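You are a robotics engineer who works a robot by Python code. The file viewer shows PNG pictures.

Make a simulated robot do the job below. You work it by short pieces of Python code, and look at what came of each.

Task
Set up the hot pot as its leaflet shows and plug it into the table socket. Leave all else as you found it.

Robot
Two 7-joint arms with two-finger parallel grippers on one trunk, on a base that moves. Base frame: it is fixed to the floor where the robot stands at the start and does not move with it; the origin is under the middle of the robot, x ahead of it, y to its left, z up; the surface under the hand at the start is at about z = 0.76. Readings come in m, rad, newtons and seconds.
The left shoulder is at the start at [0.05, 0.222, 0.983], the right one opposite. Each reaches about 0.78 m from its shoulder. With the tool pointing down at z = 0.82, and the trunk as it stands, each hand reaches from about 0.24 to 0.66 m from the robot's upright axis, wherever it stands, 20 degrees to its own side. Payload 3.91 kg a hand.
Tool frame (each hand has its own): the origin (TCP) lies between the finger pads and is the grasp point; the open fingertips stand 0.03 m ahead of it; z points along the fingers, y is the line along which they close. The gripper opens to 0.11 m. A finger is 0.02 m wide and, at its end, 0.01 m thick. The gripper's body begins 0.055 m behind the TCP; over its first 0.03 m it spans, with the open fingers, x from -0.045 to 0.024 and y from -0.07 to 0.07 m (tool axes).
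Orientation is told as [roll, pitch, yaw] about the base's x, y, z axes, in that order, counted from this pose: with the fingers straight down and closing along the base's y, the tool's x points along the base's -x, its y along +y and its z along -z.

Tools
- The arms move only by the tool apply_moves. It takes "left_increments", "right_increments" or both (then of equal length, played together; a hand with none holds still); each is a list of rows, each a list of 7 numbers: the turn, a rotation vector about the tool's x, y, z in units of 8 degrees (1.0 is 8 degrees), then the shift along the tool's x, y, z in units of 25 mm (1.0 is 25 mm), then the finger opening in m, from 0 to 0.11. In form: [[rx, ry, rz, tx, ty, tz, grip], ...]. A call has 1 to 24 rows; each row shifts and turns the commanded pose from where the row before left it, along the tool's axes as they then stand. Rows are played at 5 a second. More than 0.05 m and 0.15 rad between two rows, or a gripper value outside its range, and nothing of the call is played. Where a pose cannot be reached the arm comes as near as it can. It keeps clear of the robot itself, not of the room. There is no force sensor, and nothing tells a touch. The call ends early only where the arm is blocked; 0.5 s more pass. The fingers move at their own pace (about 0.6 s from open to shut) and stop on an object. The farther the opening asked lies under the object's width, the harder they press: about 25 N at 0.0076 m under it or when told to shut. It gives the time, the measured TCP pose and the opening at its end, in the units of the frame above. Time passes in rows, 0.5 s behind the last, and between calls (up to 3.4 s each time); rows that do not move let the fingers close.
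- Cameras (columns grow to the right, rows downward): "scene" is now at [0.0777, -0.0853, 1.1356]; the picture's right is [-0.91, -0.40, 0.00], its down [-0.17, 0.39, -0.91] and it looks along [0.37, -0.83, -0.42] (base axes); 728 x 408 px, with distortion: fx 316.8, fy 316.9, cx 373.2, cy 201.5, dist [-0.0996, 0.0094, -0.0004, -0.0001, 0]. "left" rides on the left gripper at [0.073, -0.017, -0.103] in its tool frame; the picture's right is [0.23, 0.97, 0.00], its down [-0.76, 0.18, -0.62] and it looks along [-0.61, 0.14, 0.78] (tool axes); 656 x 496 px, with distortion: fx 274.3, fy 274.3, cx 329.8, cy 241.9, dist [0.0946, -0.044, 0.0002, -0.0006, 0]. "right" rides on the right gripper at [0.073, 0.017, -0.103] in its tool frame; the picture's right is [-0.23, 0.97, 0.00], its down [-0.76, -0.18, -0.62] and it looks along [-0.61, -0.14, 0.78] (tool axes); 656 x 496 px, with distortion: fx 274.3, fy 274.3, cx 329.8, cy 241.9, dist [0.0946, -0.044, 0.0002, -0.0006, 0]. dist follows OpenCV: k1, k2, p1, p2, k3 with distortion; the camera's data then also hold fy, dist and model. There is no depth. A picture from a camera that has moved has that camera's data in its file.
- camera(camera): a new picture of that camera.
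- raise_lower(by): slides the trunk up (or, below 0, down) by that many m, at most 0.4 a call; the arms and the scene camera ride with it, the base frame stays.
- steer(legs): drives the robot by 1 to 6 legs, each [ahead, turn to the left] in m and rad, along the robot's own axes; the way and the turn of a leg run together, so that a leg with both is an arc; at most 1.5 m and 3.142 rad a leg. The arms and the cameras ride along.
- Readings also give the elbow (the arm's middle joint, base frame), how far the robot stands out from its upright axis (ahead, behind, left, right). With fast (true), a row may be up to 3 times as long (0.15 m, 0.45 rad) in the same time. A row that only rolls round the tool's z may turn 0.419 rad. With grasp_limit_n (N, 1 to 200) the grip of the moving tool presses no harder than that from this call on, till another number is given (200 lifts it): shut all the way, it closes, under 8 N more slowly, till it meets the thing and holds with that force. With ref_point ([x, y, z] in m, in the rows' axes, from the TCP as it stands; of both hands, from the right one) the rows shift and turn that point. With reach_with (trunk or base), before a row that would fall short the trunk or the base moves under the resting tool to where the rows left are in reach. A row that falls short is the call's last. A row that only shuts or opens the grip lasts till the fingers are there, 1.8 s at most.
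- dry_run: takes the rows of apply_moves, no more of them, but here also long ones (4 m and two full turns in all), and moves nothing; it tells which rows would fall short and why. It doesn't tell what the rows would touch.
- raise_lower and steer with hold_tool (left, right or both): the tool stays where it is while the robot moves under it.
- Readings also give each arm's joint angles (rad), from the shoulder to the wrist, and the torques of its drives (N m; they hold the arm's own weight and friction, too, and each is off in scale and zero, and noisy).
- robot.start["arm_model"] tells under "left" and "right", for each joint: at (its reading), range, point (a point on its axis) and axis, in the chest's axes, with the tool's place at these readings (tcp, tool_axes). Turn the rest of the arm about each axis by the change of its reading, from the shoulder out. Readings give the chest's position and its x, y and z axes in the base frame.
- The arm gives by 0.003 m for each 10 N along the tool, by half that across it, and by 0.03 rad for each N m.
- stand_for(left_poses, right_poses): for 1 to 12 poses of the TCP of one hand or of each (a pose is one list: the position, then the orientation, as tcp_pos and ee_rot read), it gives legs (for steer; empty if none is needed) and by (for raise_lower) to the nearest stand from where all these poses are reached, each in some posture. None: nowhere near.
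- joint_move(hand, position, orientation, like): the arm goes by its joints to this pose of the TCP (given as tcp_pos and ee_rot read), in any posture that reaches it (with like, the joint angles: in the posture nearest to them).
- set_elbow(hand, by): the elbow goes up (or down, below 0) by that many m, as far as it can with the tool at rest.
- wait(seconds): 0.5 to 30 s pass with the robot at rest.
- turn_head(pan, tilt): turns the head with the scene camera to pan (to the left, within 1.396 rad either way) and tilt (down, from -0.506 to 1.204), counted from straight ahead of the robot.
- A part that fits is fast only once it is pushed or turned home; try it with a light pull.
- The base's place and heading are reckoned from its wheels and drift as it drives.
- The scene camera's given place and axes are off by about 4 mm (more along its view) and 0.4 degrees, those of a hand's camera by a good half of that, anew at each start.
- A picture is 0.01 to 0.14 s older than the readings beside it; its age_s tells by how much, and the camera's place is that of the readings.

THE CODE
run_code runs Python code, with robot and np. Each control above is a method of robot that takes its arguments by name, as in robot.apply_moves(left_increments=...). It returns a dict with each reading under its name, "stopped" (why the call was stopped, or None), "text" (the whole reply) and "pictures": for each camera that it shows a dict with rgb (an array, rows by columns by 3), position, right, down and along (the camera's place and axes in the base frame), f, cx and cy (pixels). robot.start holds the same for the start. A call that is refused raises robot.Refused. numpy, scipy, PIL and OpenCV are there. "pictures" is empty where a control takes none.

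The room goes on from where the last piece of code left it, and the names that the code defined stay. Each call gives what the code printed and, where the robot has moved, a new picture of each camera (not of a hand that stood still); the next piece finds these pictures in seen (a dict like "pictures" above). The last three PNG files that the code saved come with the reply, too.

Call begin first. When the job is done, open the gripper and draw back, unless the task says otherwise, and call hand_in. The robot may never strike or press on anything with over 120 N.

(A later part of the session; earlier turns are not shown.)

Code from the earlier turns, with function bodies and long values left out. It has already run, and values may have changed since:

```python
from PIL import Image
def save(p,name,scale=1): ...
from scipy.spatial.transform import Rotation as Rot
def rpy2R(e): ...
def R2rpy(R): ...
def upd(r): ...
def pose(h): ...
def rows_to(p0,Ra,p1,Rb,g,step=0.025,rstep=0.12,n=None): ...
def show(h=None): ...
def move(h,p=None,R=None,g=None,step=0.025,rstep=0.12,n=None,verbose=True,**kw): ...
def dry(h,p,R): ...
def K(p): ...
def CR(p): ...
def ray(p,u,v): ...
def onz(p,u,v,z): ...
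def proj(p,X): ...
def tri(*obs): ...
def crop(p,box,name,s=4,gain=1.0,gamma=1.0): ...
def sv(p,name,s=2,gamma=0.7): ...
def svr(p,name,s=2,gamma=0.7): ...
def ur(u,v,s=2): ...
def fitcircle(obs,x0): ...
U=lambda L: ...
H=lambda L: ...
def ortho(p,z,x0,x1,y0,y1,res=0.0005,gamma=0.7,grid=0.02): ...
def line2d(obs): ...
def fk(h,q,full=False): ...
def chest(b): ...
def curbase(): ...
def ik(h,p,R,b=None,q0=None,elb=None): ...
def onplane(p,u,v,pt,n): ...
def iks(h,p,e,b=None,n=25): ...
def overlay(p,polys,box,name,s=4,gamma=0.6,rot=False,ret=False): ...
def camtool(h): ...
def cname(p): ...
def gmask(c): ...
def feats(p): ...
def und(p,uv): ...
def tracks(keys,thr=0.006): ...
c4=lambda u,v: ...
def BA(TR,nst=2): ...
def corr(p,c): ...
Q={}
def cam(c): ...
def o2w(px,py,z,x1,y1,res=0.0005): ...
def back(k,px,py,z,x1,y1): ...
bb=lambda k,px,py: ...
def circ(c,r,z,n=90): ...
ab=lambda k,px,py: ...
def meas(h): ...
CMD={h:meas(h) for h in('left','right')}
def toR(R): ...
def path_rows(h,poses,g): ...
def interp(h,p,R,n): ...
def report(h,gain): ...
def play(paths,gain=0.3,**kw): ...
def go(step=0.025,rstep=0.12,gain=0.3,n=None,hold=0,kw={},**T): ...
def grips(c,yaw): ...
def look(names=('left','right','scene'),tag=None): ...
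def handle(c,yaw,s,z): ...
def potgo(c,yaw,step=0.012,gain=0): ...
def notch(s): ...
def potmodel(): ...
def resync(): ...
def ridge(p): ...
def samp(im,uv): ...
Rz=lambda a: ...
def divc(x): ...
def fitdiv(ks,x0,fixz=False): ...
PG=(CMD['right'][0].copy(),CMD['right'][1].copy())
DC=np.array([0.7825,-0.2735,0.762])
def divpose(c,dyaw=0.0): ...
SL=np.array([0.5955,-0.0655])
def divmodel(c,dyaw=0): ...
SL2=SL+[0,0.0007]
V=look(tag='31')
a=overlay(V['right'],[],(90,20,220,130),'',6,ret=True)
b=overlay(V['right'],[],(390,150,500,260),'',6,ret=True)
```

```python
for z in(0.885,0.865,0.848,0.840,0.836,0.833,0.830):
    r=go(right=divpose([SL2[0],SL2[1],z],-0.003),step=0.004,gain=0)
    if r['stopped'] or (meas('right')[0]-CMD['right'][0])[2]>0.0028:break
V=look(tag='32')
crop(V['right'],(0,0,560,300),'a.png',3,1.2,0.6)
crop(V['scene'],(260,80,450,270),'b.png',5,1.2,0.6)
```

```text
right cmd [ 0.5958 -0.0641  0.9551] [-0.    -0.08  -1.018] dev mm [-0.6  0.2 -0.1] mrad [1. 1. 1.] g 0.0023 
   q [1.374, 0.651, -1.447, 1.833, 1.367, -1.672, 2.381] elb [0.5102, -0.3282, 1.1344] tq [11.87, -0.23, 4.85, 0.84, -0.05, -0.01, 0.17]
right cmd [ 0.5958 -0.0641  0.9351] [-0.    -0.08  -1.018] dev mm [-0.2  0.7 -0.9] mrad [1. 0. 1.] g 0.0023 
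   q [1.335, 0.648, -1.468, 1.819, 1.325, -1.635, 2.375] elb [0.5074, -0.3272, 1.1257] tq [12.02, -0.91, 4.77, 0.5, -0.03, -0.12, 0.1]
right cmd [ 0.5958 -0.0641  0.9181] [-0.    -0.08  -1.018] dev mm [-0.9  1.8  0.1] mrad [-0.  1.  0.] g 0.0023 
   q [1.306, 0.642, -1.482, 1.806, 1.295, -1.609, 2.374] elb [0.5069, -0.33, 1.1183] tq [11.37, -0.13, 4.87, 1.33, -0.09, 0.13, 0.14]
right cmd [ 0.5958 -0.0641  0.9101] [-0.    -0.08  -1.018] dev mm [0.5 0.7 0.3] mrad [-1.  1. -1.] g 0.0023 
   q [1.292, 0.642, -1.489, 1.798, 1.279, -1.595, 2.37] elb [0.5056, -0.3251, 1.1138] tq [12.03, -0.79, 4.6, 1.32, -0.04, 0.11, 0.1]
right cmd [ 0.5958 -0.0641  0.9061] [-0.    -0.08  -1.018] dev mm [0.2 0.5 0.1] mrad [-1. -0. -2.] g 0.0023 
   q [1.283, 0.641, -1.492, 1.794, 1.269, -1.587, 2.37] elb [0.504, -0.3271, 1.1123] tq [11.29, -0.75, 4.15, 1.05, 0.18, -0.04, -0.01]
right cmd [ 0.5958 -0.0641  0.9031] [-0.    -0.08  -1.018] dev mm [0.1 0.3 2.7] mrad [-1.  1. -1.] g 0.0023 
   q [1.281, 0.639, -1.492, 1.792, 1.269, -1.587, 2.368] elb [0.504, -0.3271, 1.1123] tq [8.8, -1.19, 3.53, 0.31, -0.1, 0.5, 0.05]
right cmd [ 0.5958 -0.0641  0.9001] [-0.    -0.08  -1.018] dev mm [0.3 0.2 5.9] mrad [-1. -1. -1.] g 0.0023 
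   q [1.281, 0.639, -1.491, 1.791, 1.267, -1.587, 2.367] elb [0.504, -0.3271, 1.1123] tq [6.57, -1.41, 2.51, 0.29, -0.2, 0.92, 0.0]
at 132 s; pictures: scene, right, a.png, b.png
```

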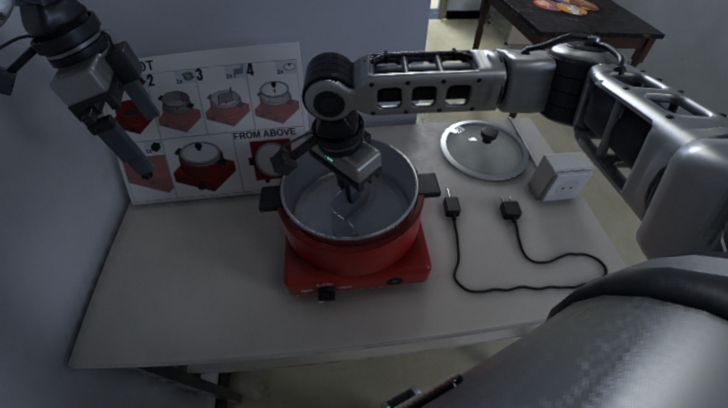

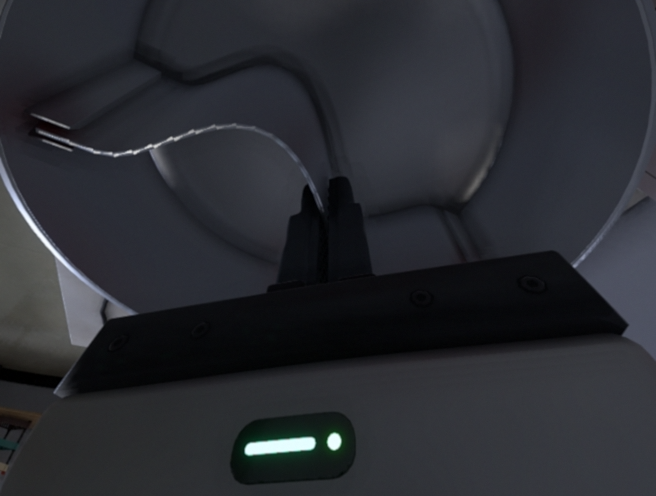

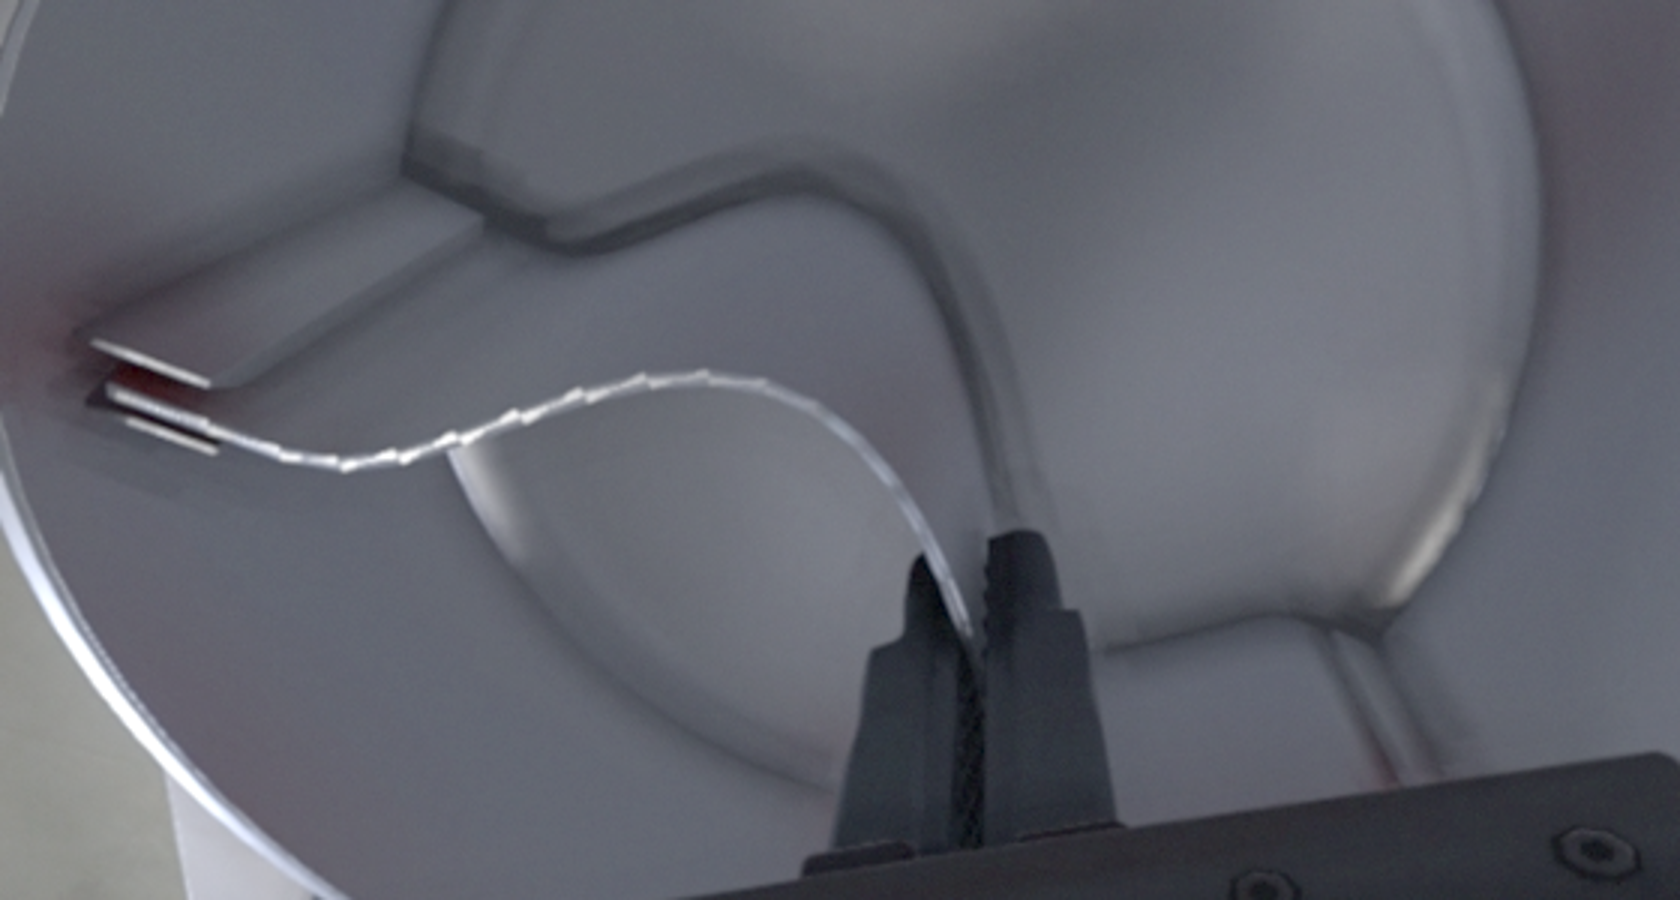

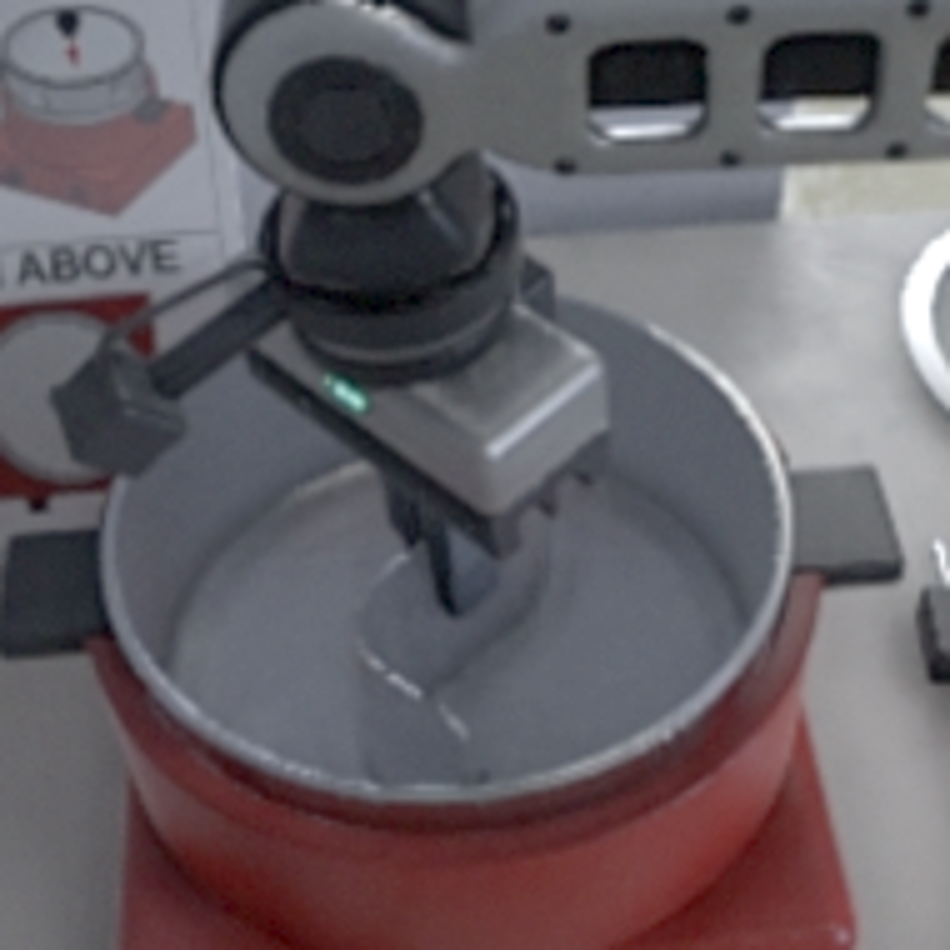

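```python
r=go(right=divpose([SL2[0],SL2[1],0.8355],-0.003),step=0.003,gain=0)
r=go(right=(None,None,0.025),hold=3,gain=0)
r=go(right=(CMD['right'][0]+[0,0,0.11],),step=0.015)
V=look(('right','scene'),'33');svr(V['right'],'a.png')
r=go(right=([0.70,-0.40,1.0],[0,-0.05,-0.45],0.08))
V=look(('right','scene'),'34');svr(V['right'],'b.png')
```

```text
right cmd [ 0.5958 -0.0641  0.9056] [-0.    -0.08  -1.018] dev mm [ 0.4 -0.   0.1] mrad [-1. -0. -2.] g 0.0023 
   q [1.281, 0.641, -1.491, 1.794, 1.267, -1.588, 2.37] elb [0.504, -0.3271, 1.1123] tq [11.7, 0.1, 4.47, 1.36, 0.02, 0.06, 0.14]
right cmd [ 0.5958 -0.0641  0.9056] [-0.    -0.08  -1.018] dev mm [ 0.3  0.2 -0.4] mrad [-1. -0. -0.] g 0.0254 
   q [1.279, 0.639, -1.491, 1.794, 1.265, -1.587, 2.368] elb [0.5058, -0.3266, 1.1118] tq [11.42, -0.1, 4.4, 1.0, -0.01, 0.01, 0.1]
right cmd [ 0.5958 -0.0641  1.0156] [-0.    -0.08  -1.018] dev mm [-0.5 -0.4 -0.3] mrad [-1.  0. -0.] g 0.0254 
   q [1.457, 0.642, -1.361, 1.838, 1.464, -1.789, 2.389] elb [0.516, -0.3272, 1.1602] tq [11.85, -0.07, 4.8, 0.68, 0.11, -0.04, 0.1]
right cmd [ 0.7 -0.4  1. ] [ 0.   -0.05 -0.45] dev mm [-0.2 -0.9 -0.8] mrad [ 6. -1.  5.] g 0.0798 
   q [1.395, 1.215, -1.307, 1.312, 1.459, -1.609, 0.728] elb [0.4122, -0.4574, 1.1694] tq [10.14, 1.78, 4.34, 0.44, -0.07, 0.08, 0.12]
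at 139 s; pictures: scene, right, a.png, b.png
```

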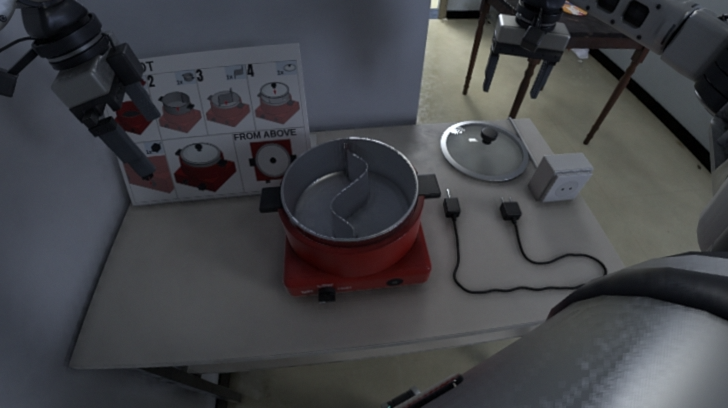

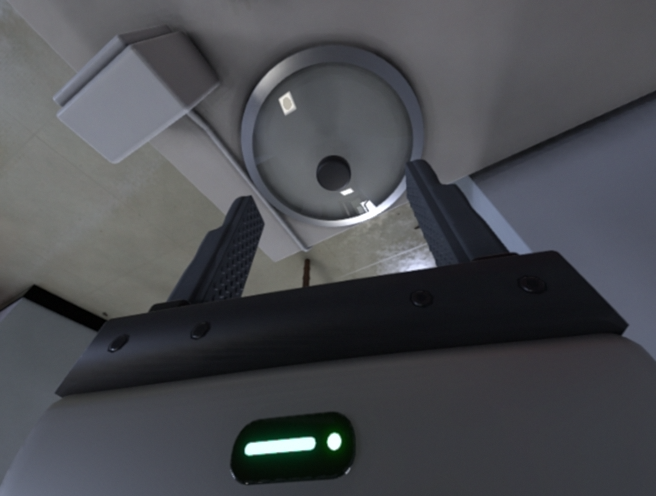

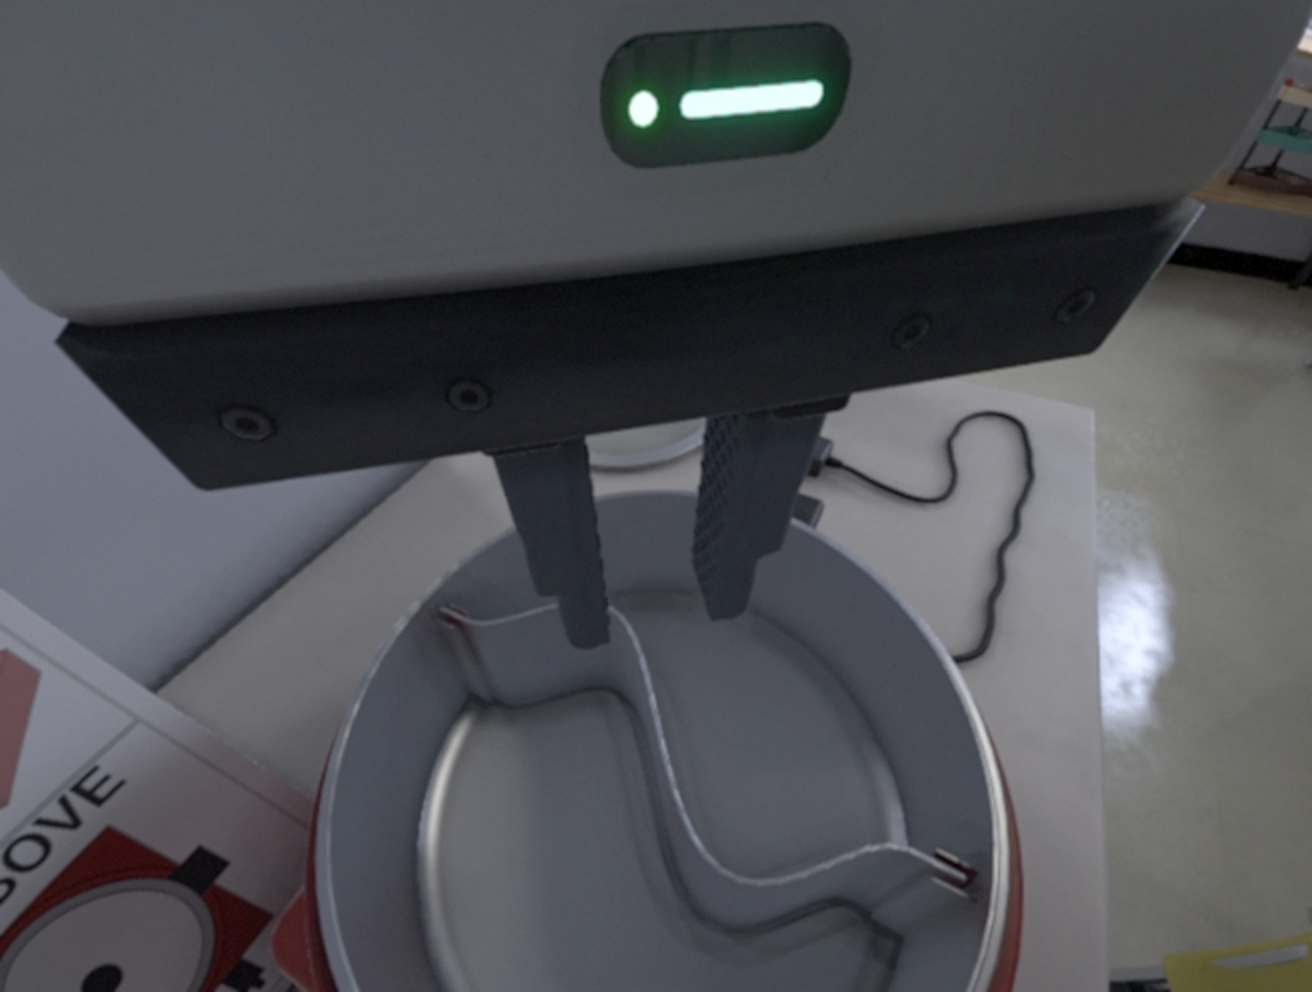

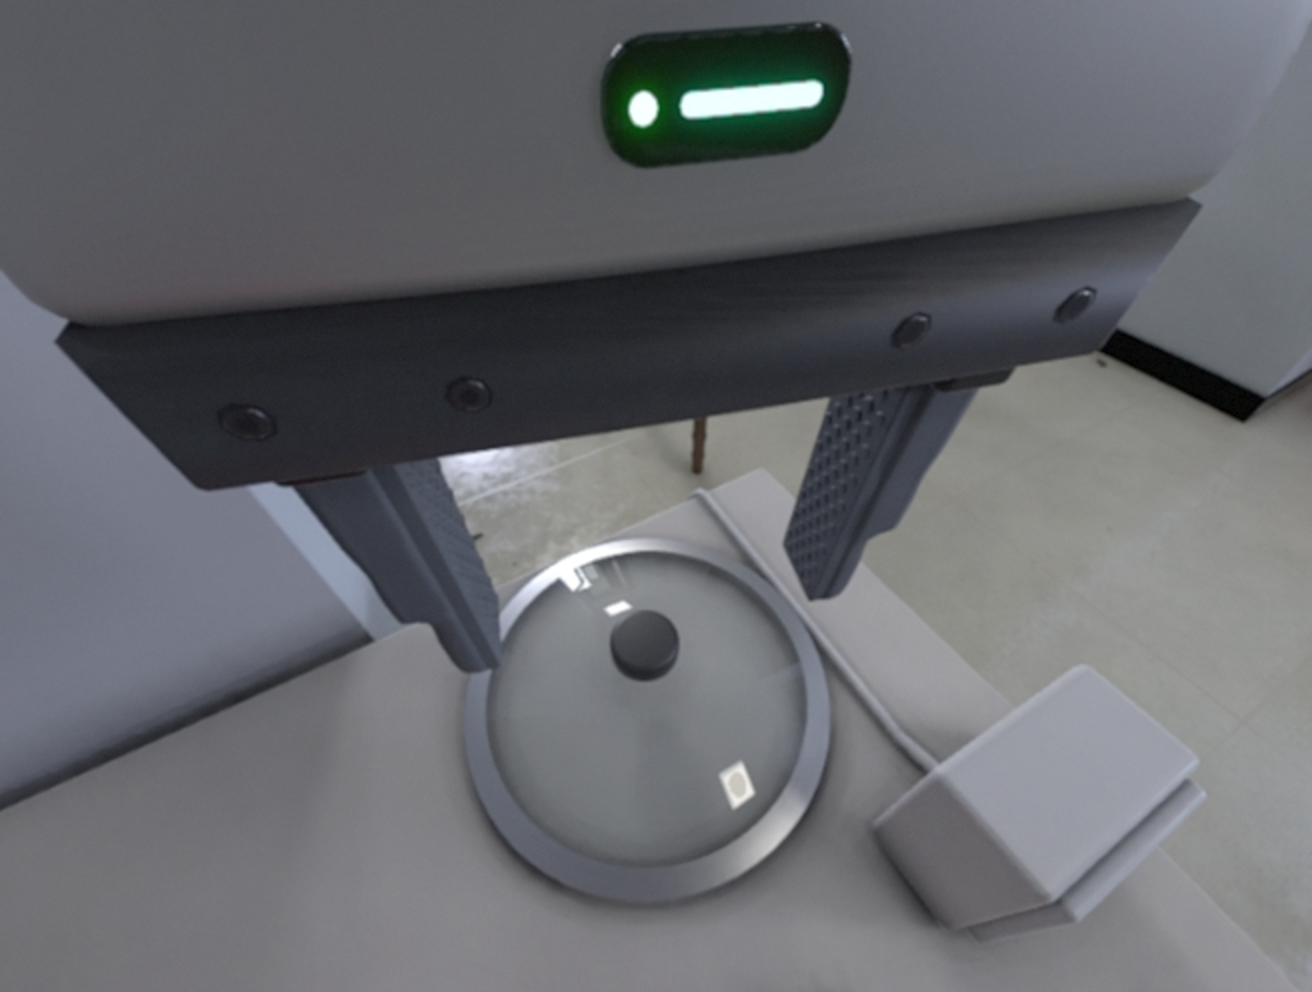

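```python
crop(Q['R34'],(290,130,380,220),'a.png',8,1.2,0.6)
crop(Q['S34'],(430,105,540,195),'b.png',8,1.2,0.6)
crop(Q['R23'],(100,85,200,175),'c.png',8,1.2,0.6)
print('knob top',tri((Q['R34'],*ur(644,641)),(Q['R23'],*ur(1023,731)),(Q['S34'],490,132)))
print('rim',fitcircle([(Q['R34'],U([(650,901),(540,868),(475,780),(464,715),(530,577),(640,538),(760,585),(830,715),(790,835)])),(Q['R24'],U([(597,545),(640,643),(720,688),(820,702),(920,675),(976,580),(945,490)])),(Q['R23'],U([(742,720),(790,600),(1000,590),(1130,680),(1228,860),(790,900)]))],[0.75,-0.43,0.77,0.11]))
```

```text
knob top (array([ 0.75648415, -0.43517621,  0.82355044]), [0.3, 0.6, 0.4])
rim (array([ 0.7598, -0.4373,  0.7663,  0.1113]), array([-1. , -1. , -1.3, -0.2,  3.8,  1.5, -4.9,  0.4,  0.5,  1.3,  4.9,
        2.2, -0.4, -0.8, -1.2,  4.3, -3.6, -2. , -4.1, -1.5,  3.3, -0.2]))
at 139 s; pictures: a.png, b.png, c.png
```

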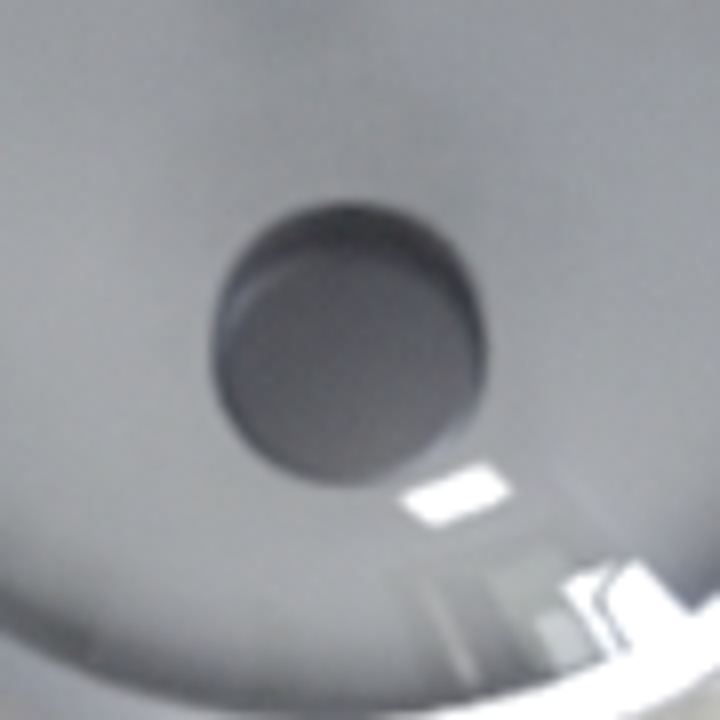

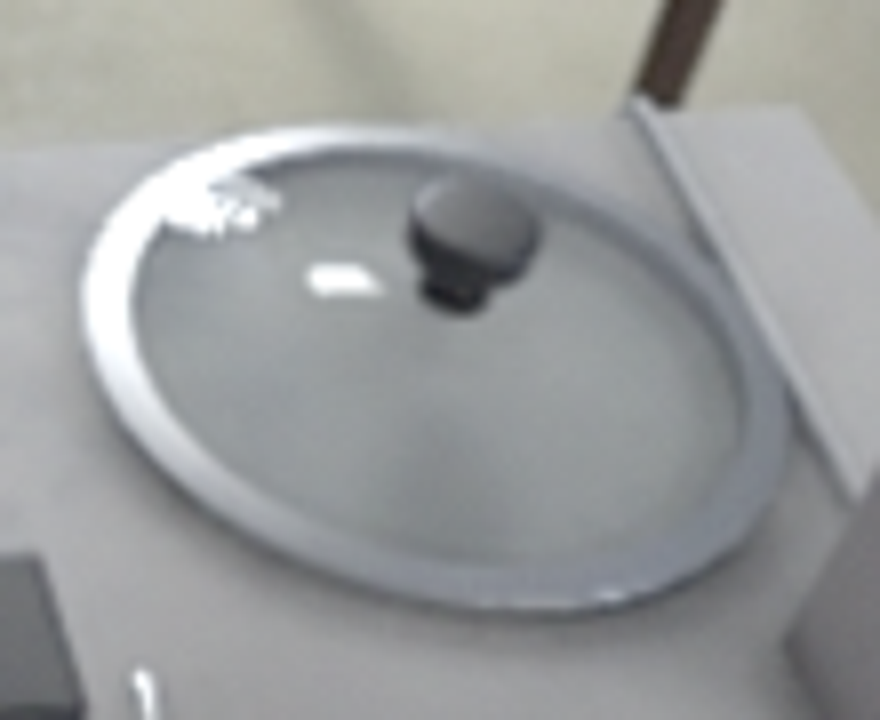

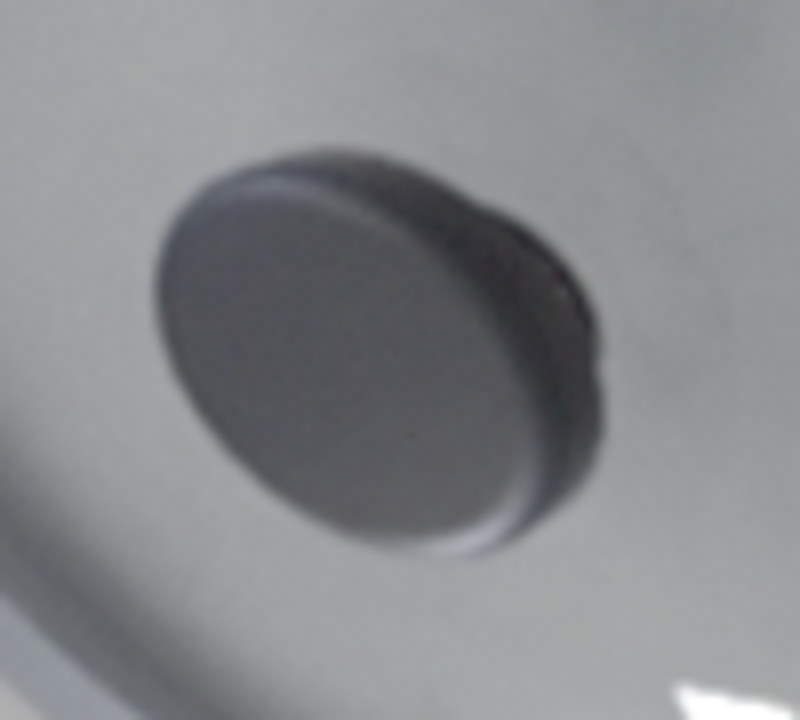

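```python
KN=np.array([0.7568,-0.435,0.817]);Rk=rpy2R([0,-0.18,-0.40]);pk=KN-0.014*Rk[:,2]
print(ik('right',pk,Rk));print(ik('right',pk+[-0.161,0.37,0.19],Rk))
r=go(right=(pk+[0,0,0.05],Rk,0.065),step=0.02)
V=look(('right',),'35')
overlay(V['right'],[circ(KN,0.019,0.822),circ(KN,0.111,0.766)],(130,0,530,300),'a.png',3)
```

```text
{'q': array([ 1.11,  0.96, -1.36,  0.83,  1.41, -1.11,  0.48]), 'err': 0.0, 'rerr': 0.0, 'elb': array([ 0.448, -0.413,  1.105]), 'wr': array([ 0.723, -0.421,  1.018])}
{'q': array([ 1.45,  0.65, -1.35,  1.93,  1.36, -1.79,  1.83]), 'err': 0.0, 'rerr': 0.0, 'elb': array([ 0.512, -0.331,  1.159]), 'wr': array([ 0.562, -0.051,  1.208])}
right cmd [ 0.7545 -0.434   0.8808] [ 0.   -0.18 -0.4 ] dev mm [ 0.6  0.3 -0.2] mrad [-1.  2. -1.] g 0.0648 
   q [1.251, 1.049, -1.443, 0.953, 1.436, -1.201, 0.524] elb [0.4436, -0.4278, 1.1267] tq [10.73, 2.5, 3.68, 0.27, 0.08, 0.19, 0.06]
at 141 s; pictures: scene, right, a.png
```

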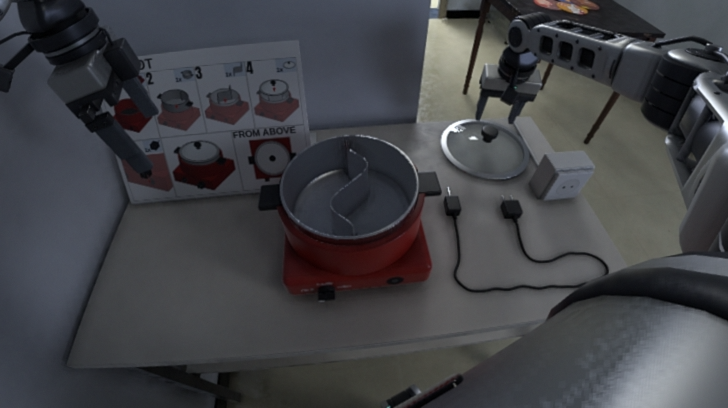

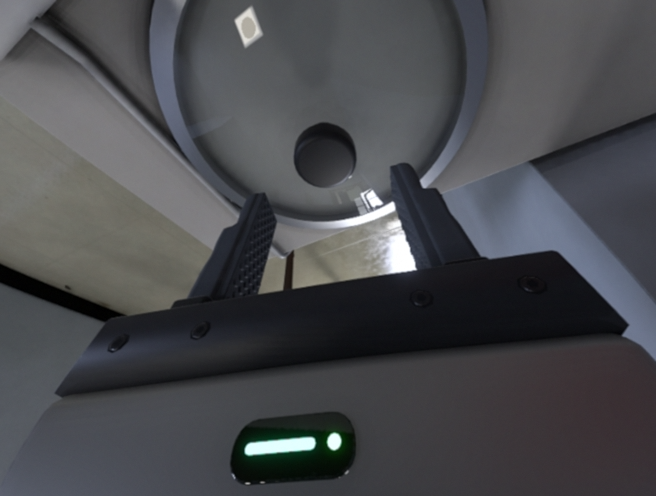

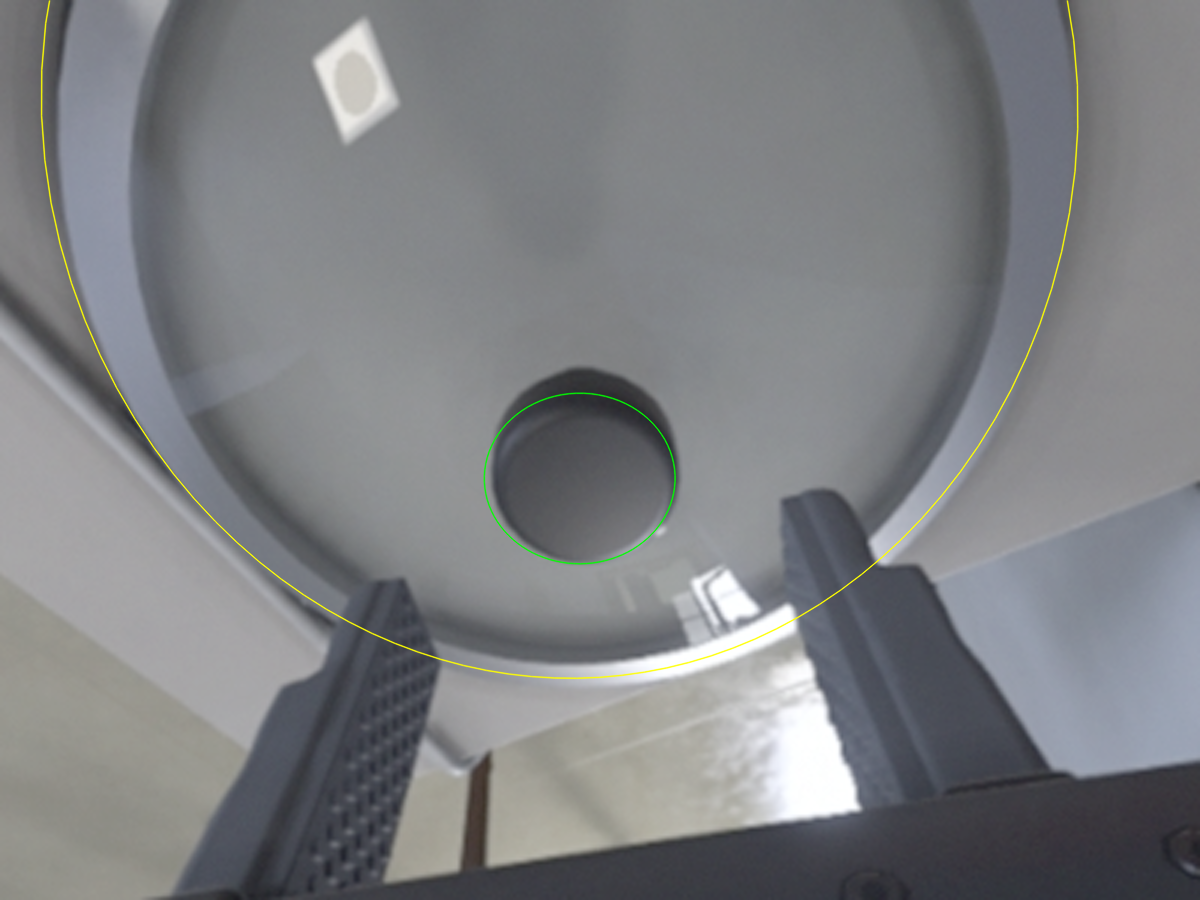

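```python
KN=np.array([0.7573,-0.434,0.817]);pk=KN-0.014*Rk[:,2]
r=go(right=(pk,Rk,0.06),step=0.01)
V=look(('right',),'36')
r=go(right=(None,None,0.042),hold=1,gain=0)
r=go(right=(None,None,0.0),hold=3,gain=0)
PK=(CMD['right'][0].copy(),CMD['right'][1].copy());V=look(('right',),'37')
r=go(right=(PK[0]+[0,0,0.04],),step=0.008,gain=0)
V=look(('right','scene'),'38')
Image.fromarray(np.vstack([overlay(Q[k],[],(100,30,560,300),'',2,ret=True) for k in('R37','R38')])).save('a.png')
crop(V['scene'],(410,40,600,215),'b.png',5,1.2,0.7)
```

```text
right cmd [ 0.755  -0.433   0.8308] [ 0.   -0.18 -0.4 ] dev mm [ 0.4  0.6 -0. ] mrad [0. 2. 0.] g 0.06 
   q [1.15, 0.977, -1.431, 0.841, 1.45, -1.1, 0.485] elb [0.4493, -0.4138, 1.1097] tq [11.41, 3.86, 3.44, 0.29, -0.03, 0.35, 0.09]
right cmd [ 0.7551 -0.4329  0.8308] [-0.    -0.179 -0.4  ] dev mm [ 0.2 -0.3  1.1] mrad [-0.  1. -1.] g 0.042 
   q [1.152, 0.979, -1.431, 0.843, 1.449, -1.101, 0.487] elb [0.4493, -0.4138, 1.1097] tq [11.03, 2.65, 3.4, 0.3, 0.14, 0.32, 0.08]
right cmd [ 0.7551 -0.4329  0.8308] [-0.    -0.179 -0.4  ] dev mm [0.2 0.8 0.7] mrad [-2.  2.  0.] g 0.0388 
   q [1.152, 0.977, -1.433, 0.846, 1.447, -1.101, 0.49] elb [0.4493, -0.4138, 1.1097] tq [11.46, 2.05, 3.38, 0.49, 0.38, 0.33, -0.04]
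right cmd [ 0.7551 -0.4329  0.8708] [-0.    -0.179 -0.4  ] dev mm [ 0.2 -0.   0.5] mrad [-1.  4. -1.] g 0.0388 
   q [1.218, 1.033, -1.41, 0.932, 1.421, -1.194, 0.518] elb [0.4435, -0.4241, 1.1213] tq [12.78, 4.04, 4.55, 0.74, -0.11, 0.4, 0.06]
at 146 s; pictures: scene, right, a.png, b.png
```

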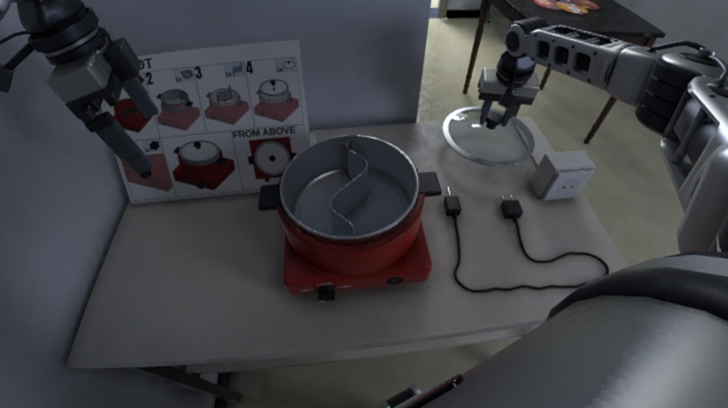

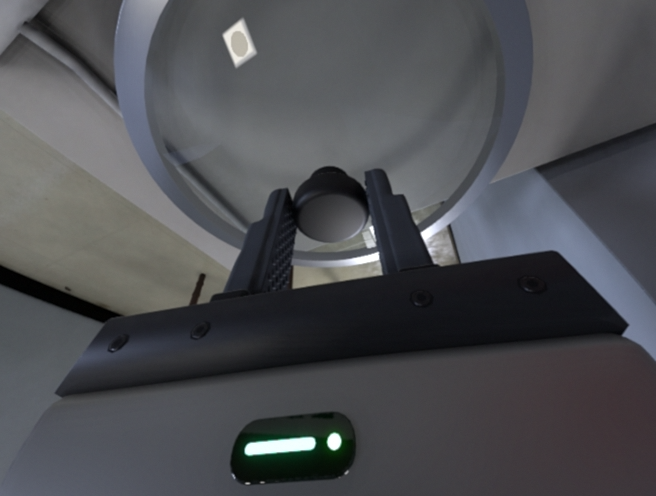

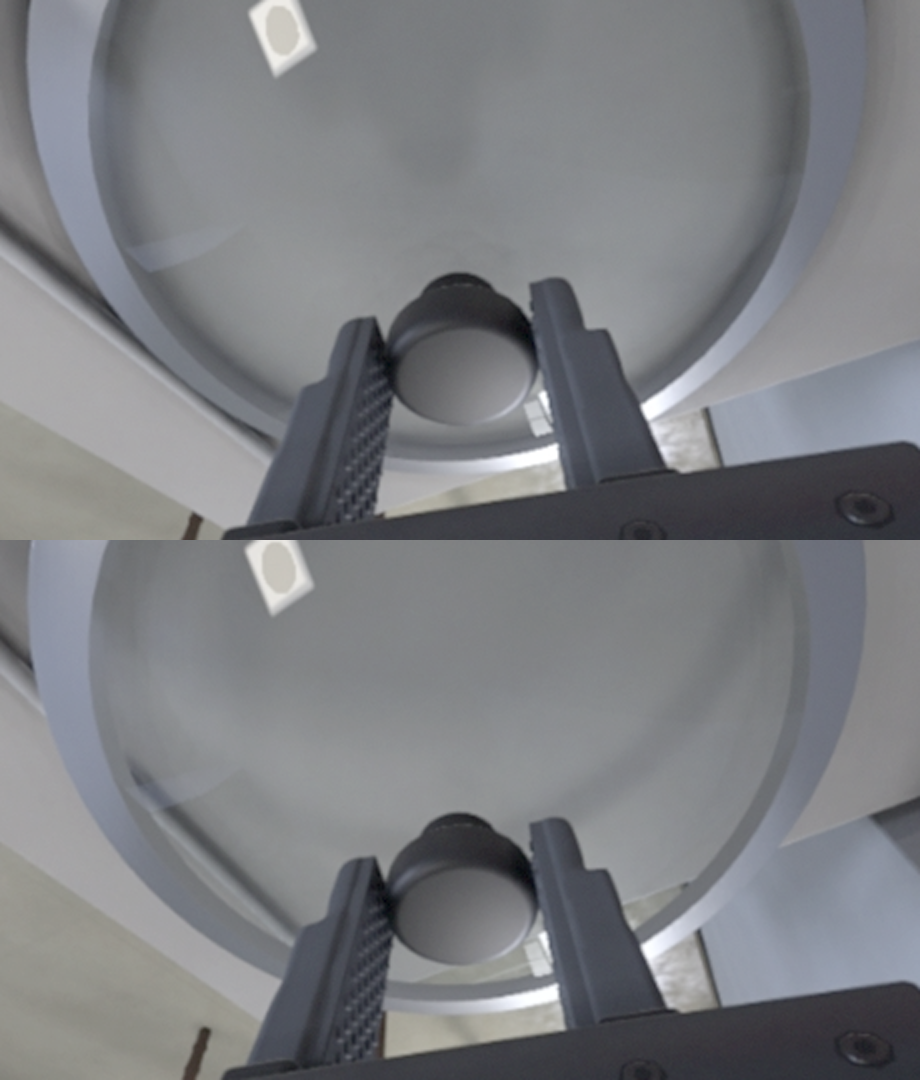

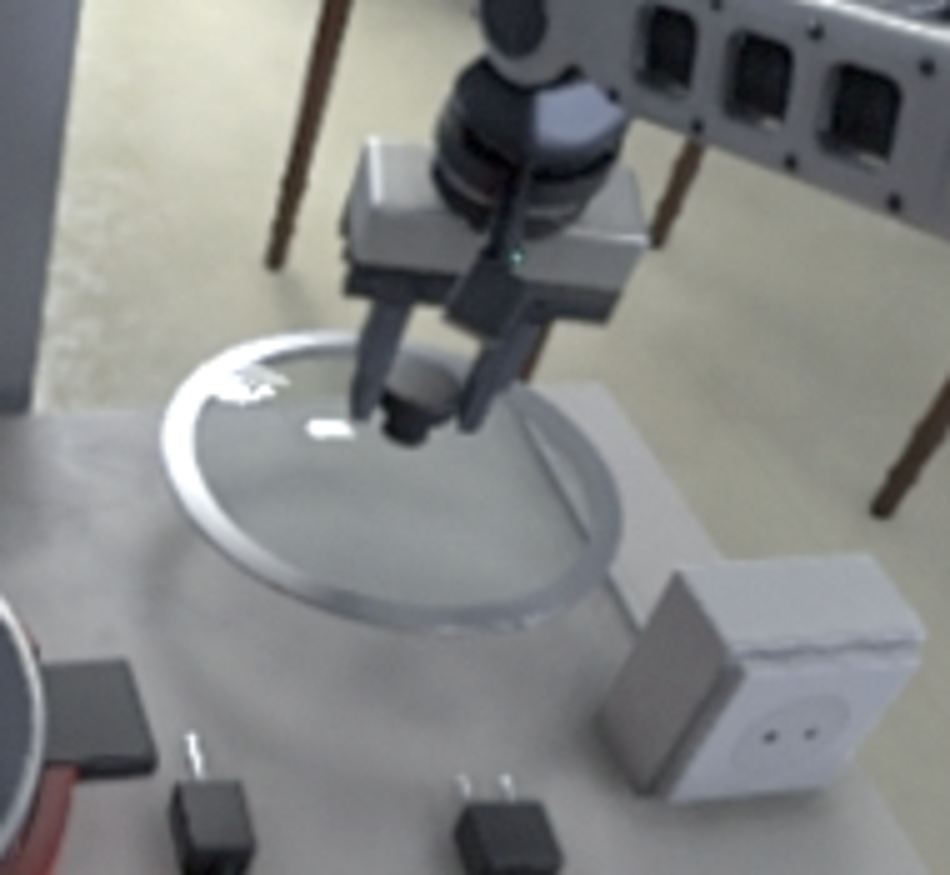

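```python
def lidpose(xy,dz): return (PK[0]+[xy[0]-KN[0],xy[1]-KN[1],dz],PK[1])
PCN=np.array([0.5955,-0.065])
r=go(right=lidpose([0.73,-0.41],0.195),step=0.018,gain=0.1)
r=go(right=lidpose(PCN,0.195),step=0.018,gain=0.1)
r=go(right=lidpose(PCN,0.170),step=0.008,gain=0.1)
V=look(tag='39')
def lidm(dz): return [circ(PCN,0.109,0.9215),circ(PCN,0.1085,0.77+dz)]
overlay(V['scene'],lidm(0.17),(255,100,450,270),'a.png',6)
overlay(V['right'],[],(80,0,580,300),'b.png',3)
```

```text
right cmd [ 0.7278 -0.4089  1.0258] [-0.    -0.179 -0.4  ] dev mm [-0.   0.7  0.2] mrad [-1.  2.  1.] g 0.0388 
   q [1.513, 1.192, -1.372, 1.283, 1.395, -1.566, 0.675] elb [0.4176, -0.4551, 1.1756] tq [11.25, 0.15, 5.1, 0.38, -0.1, 0.51, 0.11]
right cmd [ 0.5933 -0.0639  1.0258] [-0.    -0.179 -0.4  ] dev mm [-0.3  0.4 -0.8] mrad [ 3. -4. -1.] g 0.0388 
   q [1.471, 0.663, -1.374, 1.944, 1.368, -1.773, 1.84] elb [0.5117, -0.3324, 1.1678] tq [12.83, -0.89, 5.17, 0.57, -0.24, -0.03, 0.15]
right cmd [ 0.5933 -0.0639  1.0008] [-0.    -0.179 -0.4  ] dev mm [-0.7  0.1  0.2] mrad [ 2. -5. -1.] g 0.0388 
   q [1.424, 0.668, -1.401, 1.948, 1.312, -1.733, 1.84] elb [0.5101, -0.3345, 1.155] tq [12.68, -0.95, 5.47, 0.7, -0.28, -0.08, 0.12]
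at 154 s; pictures: scene, right, a.png, b.png
```

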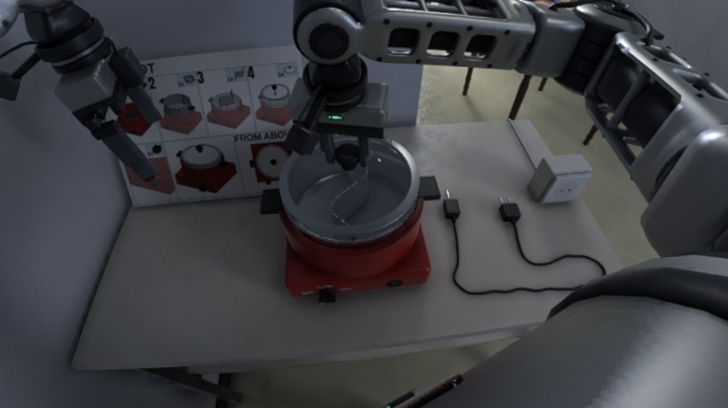

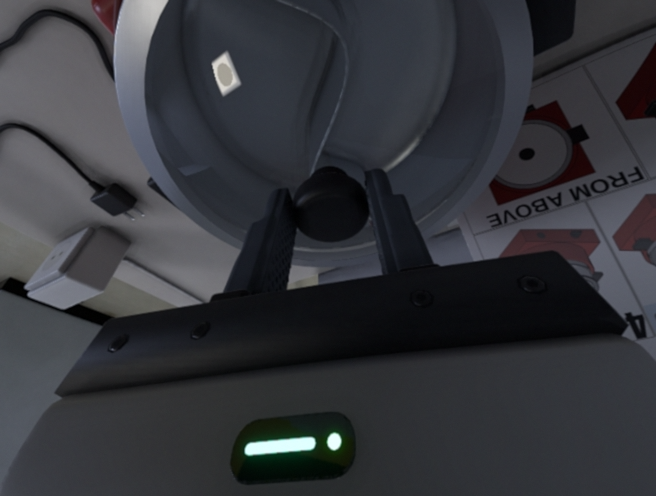

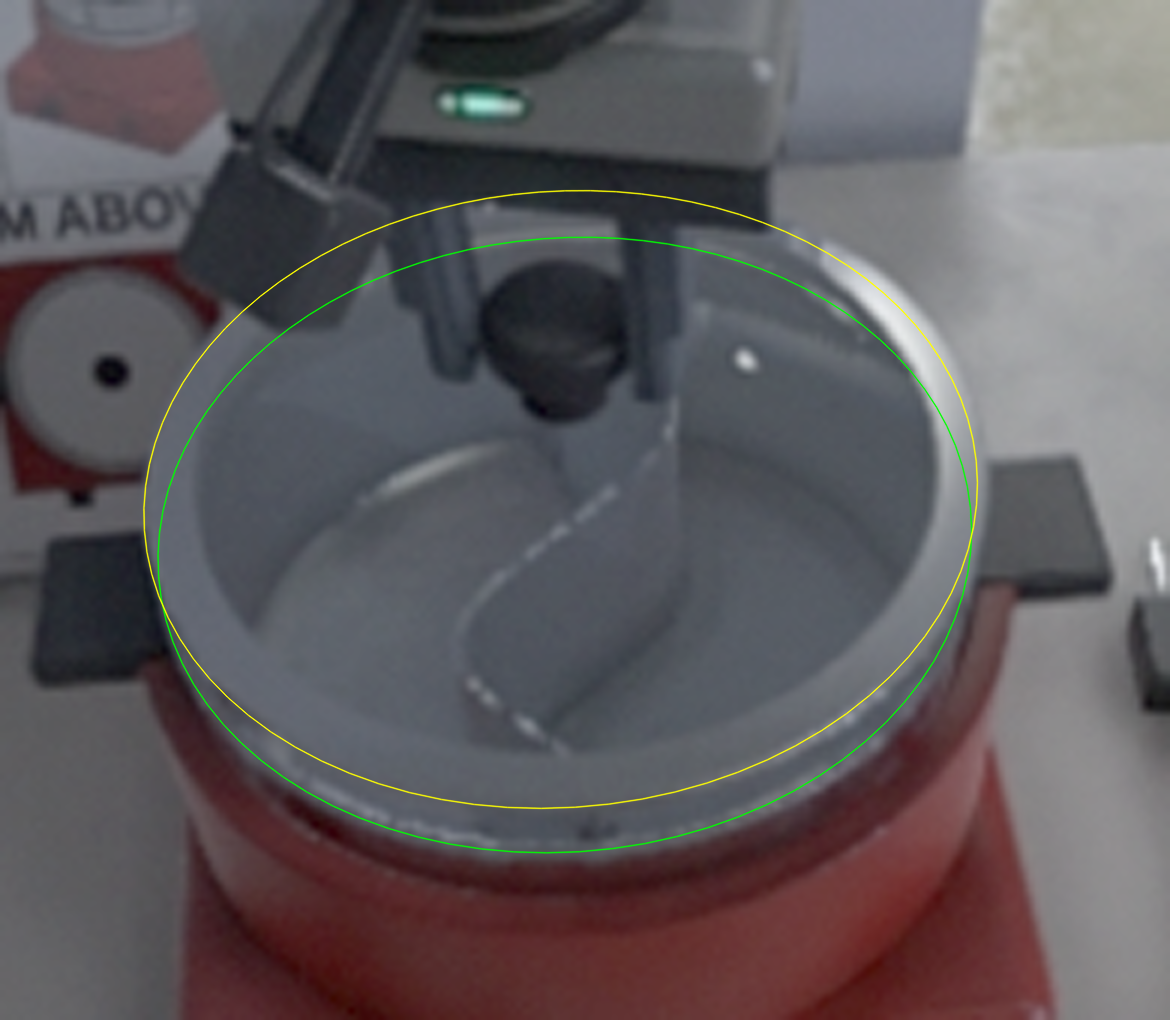

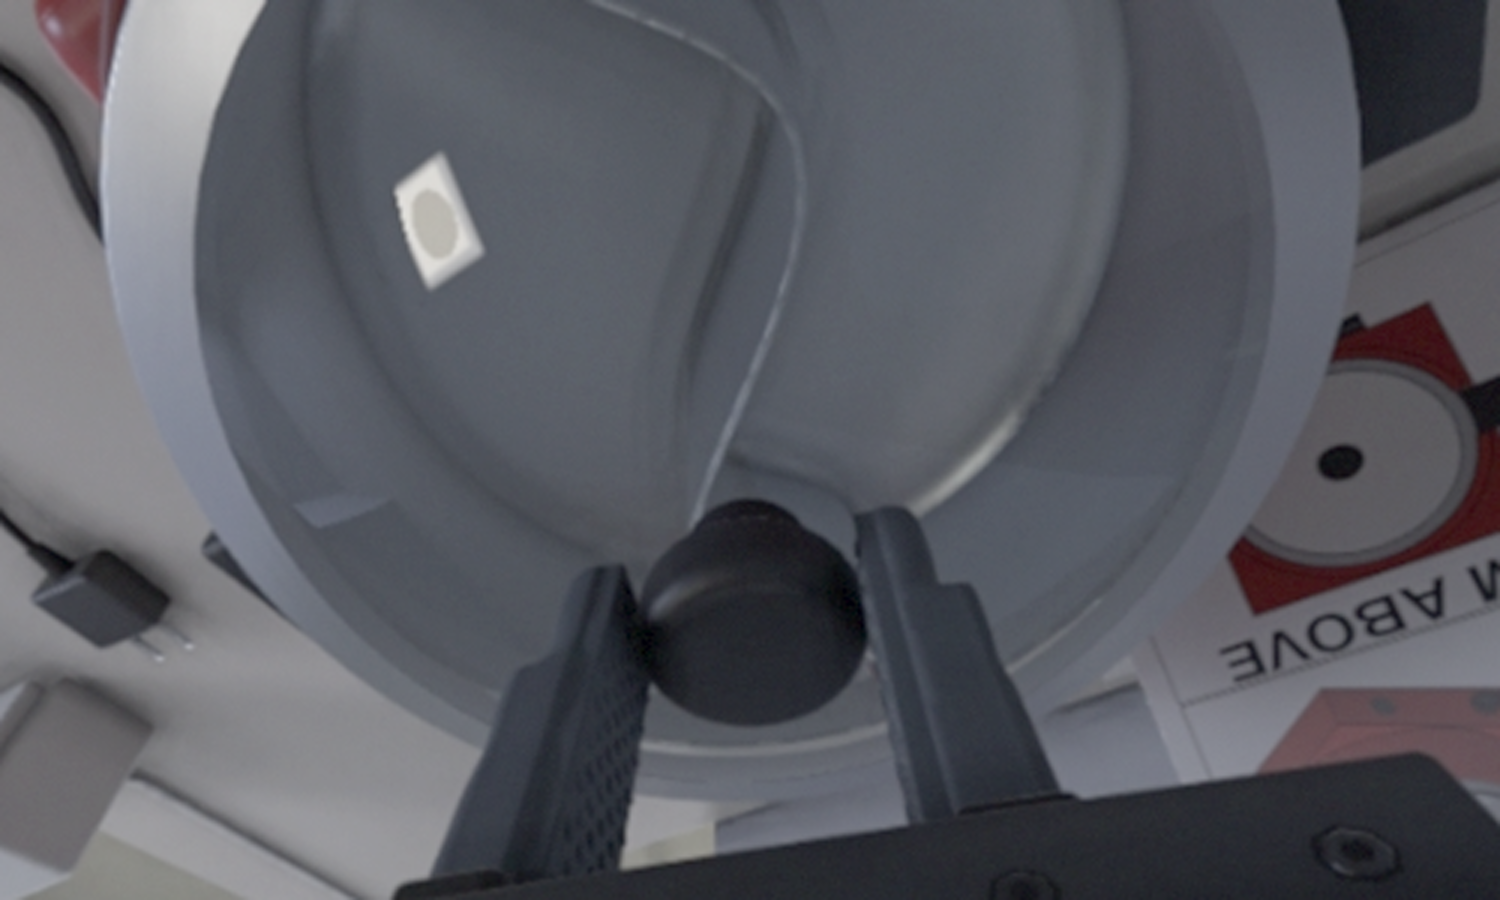

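```python
for dz in(0.163,0.158,0.154,0.151,0.148,0.145):
    r=go(right=lidpose(PCN,dz),step=0.003,gain=0)
    if r['stopped'] or (meas('right')[0]-CMD['right'][0])[2]>0.0024:break
print(dz)
V=look(tag='40')
crop(V['scene'],(255,100,450,270),'a.png',6,1.2,0.6)
overlay(V['right'],[],(80,0,580,300),'b.png',3)
crop(V['left'],(150,160,370,300),'c.png',5,1.2,0.6)
```

```text
right cmd [ 0.5933 -0.0639  0.9938] [-0.    -0.179 -0.4  ] dev mm [-1.3  0.1  0.9] mrad [ 3. -4. -0.] g 0.0388 
   q [1.41, 0.668, -1.408, 1.948, 1.299, -1.721, 1.841] elb [0.5124, -0.3328, 1.1528] tq [12.57, -0.59, 5.1, 0.87, -0.34, 0.06, 0.12]
right cmd [ 0.5933 -0.0639  0.9888] [-0.    -0.179 -0.4  ] dev mm [-1.3 -1.1 -0.9] mrad [ 3. -4. -0.] g 0.0388 
   q [1.4, 0.672, -1.415, 1.95, 1.286, -1.712, 1.84] elb [0.5107, -0.336, 1.1509] tq [12.4, -0.19, 5.07, 0.56, -0.33, 0.0, 0.06]
right cmd [ 0.5933 -0.0639  0.9848] [-0.    -0.179 -0.4  ] dev mm [-1.8 -0.5  1.4] mrad [-3.  1. -1.] g 0.0388 
   q [1.395, 0.667, -1.419, 1.943, 1.285, -1.712, 1.84] elb [0.5089, -0.3326, 1.1484] tq [11.96, 0.16, 4.7, 0.1, -0.7, 0.0, 0.07]
right cmd [ 0.5933 -0.0639  0.9818] [-0.    -0.179 -0.4  ] dev mm [-1.7 -0.2  4.6] mrad [-2.  1. -1.] g 0.0388 
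   q [1.395, 0.667, -1.417, 1.941, 1.285, -1.712, 1.838] elb [0.5104, -0.3318, 1.1495] tq [9.34, -0.43, 3.65, -0.26, -0.83, 0.32, 0.08]
0.151
at 157 s; pictures: scene, right, a.png, b.png, c.png
```

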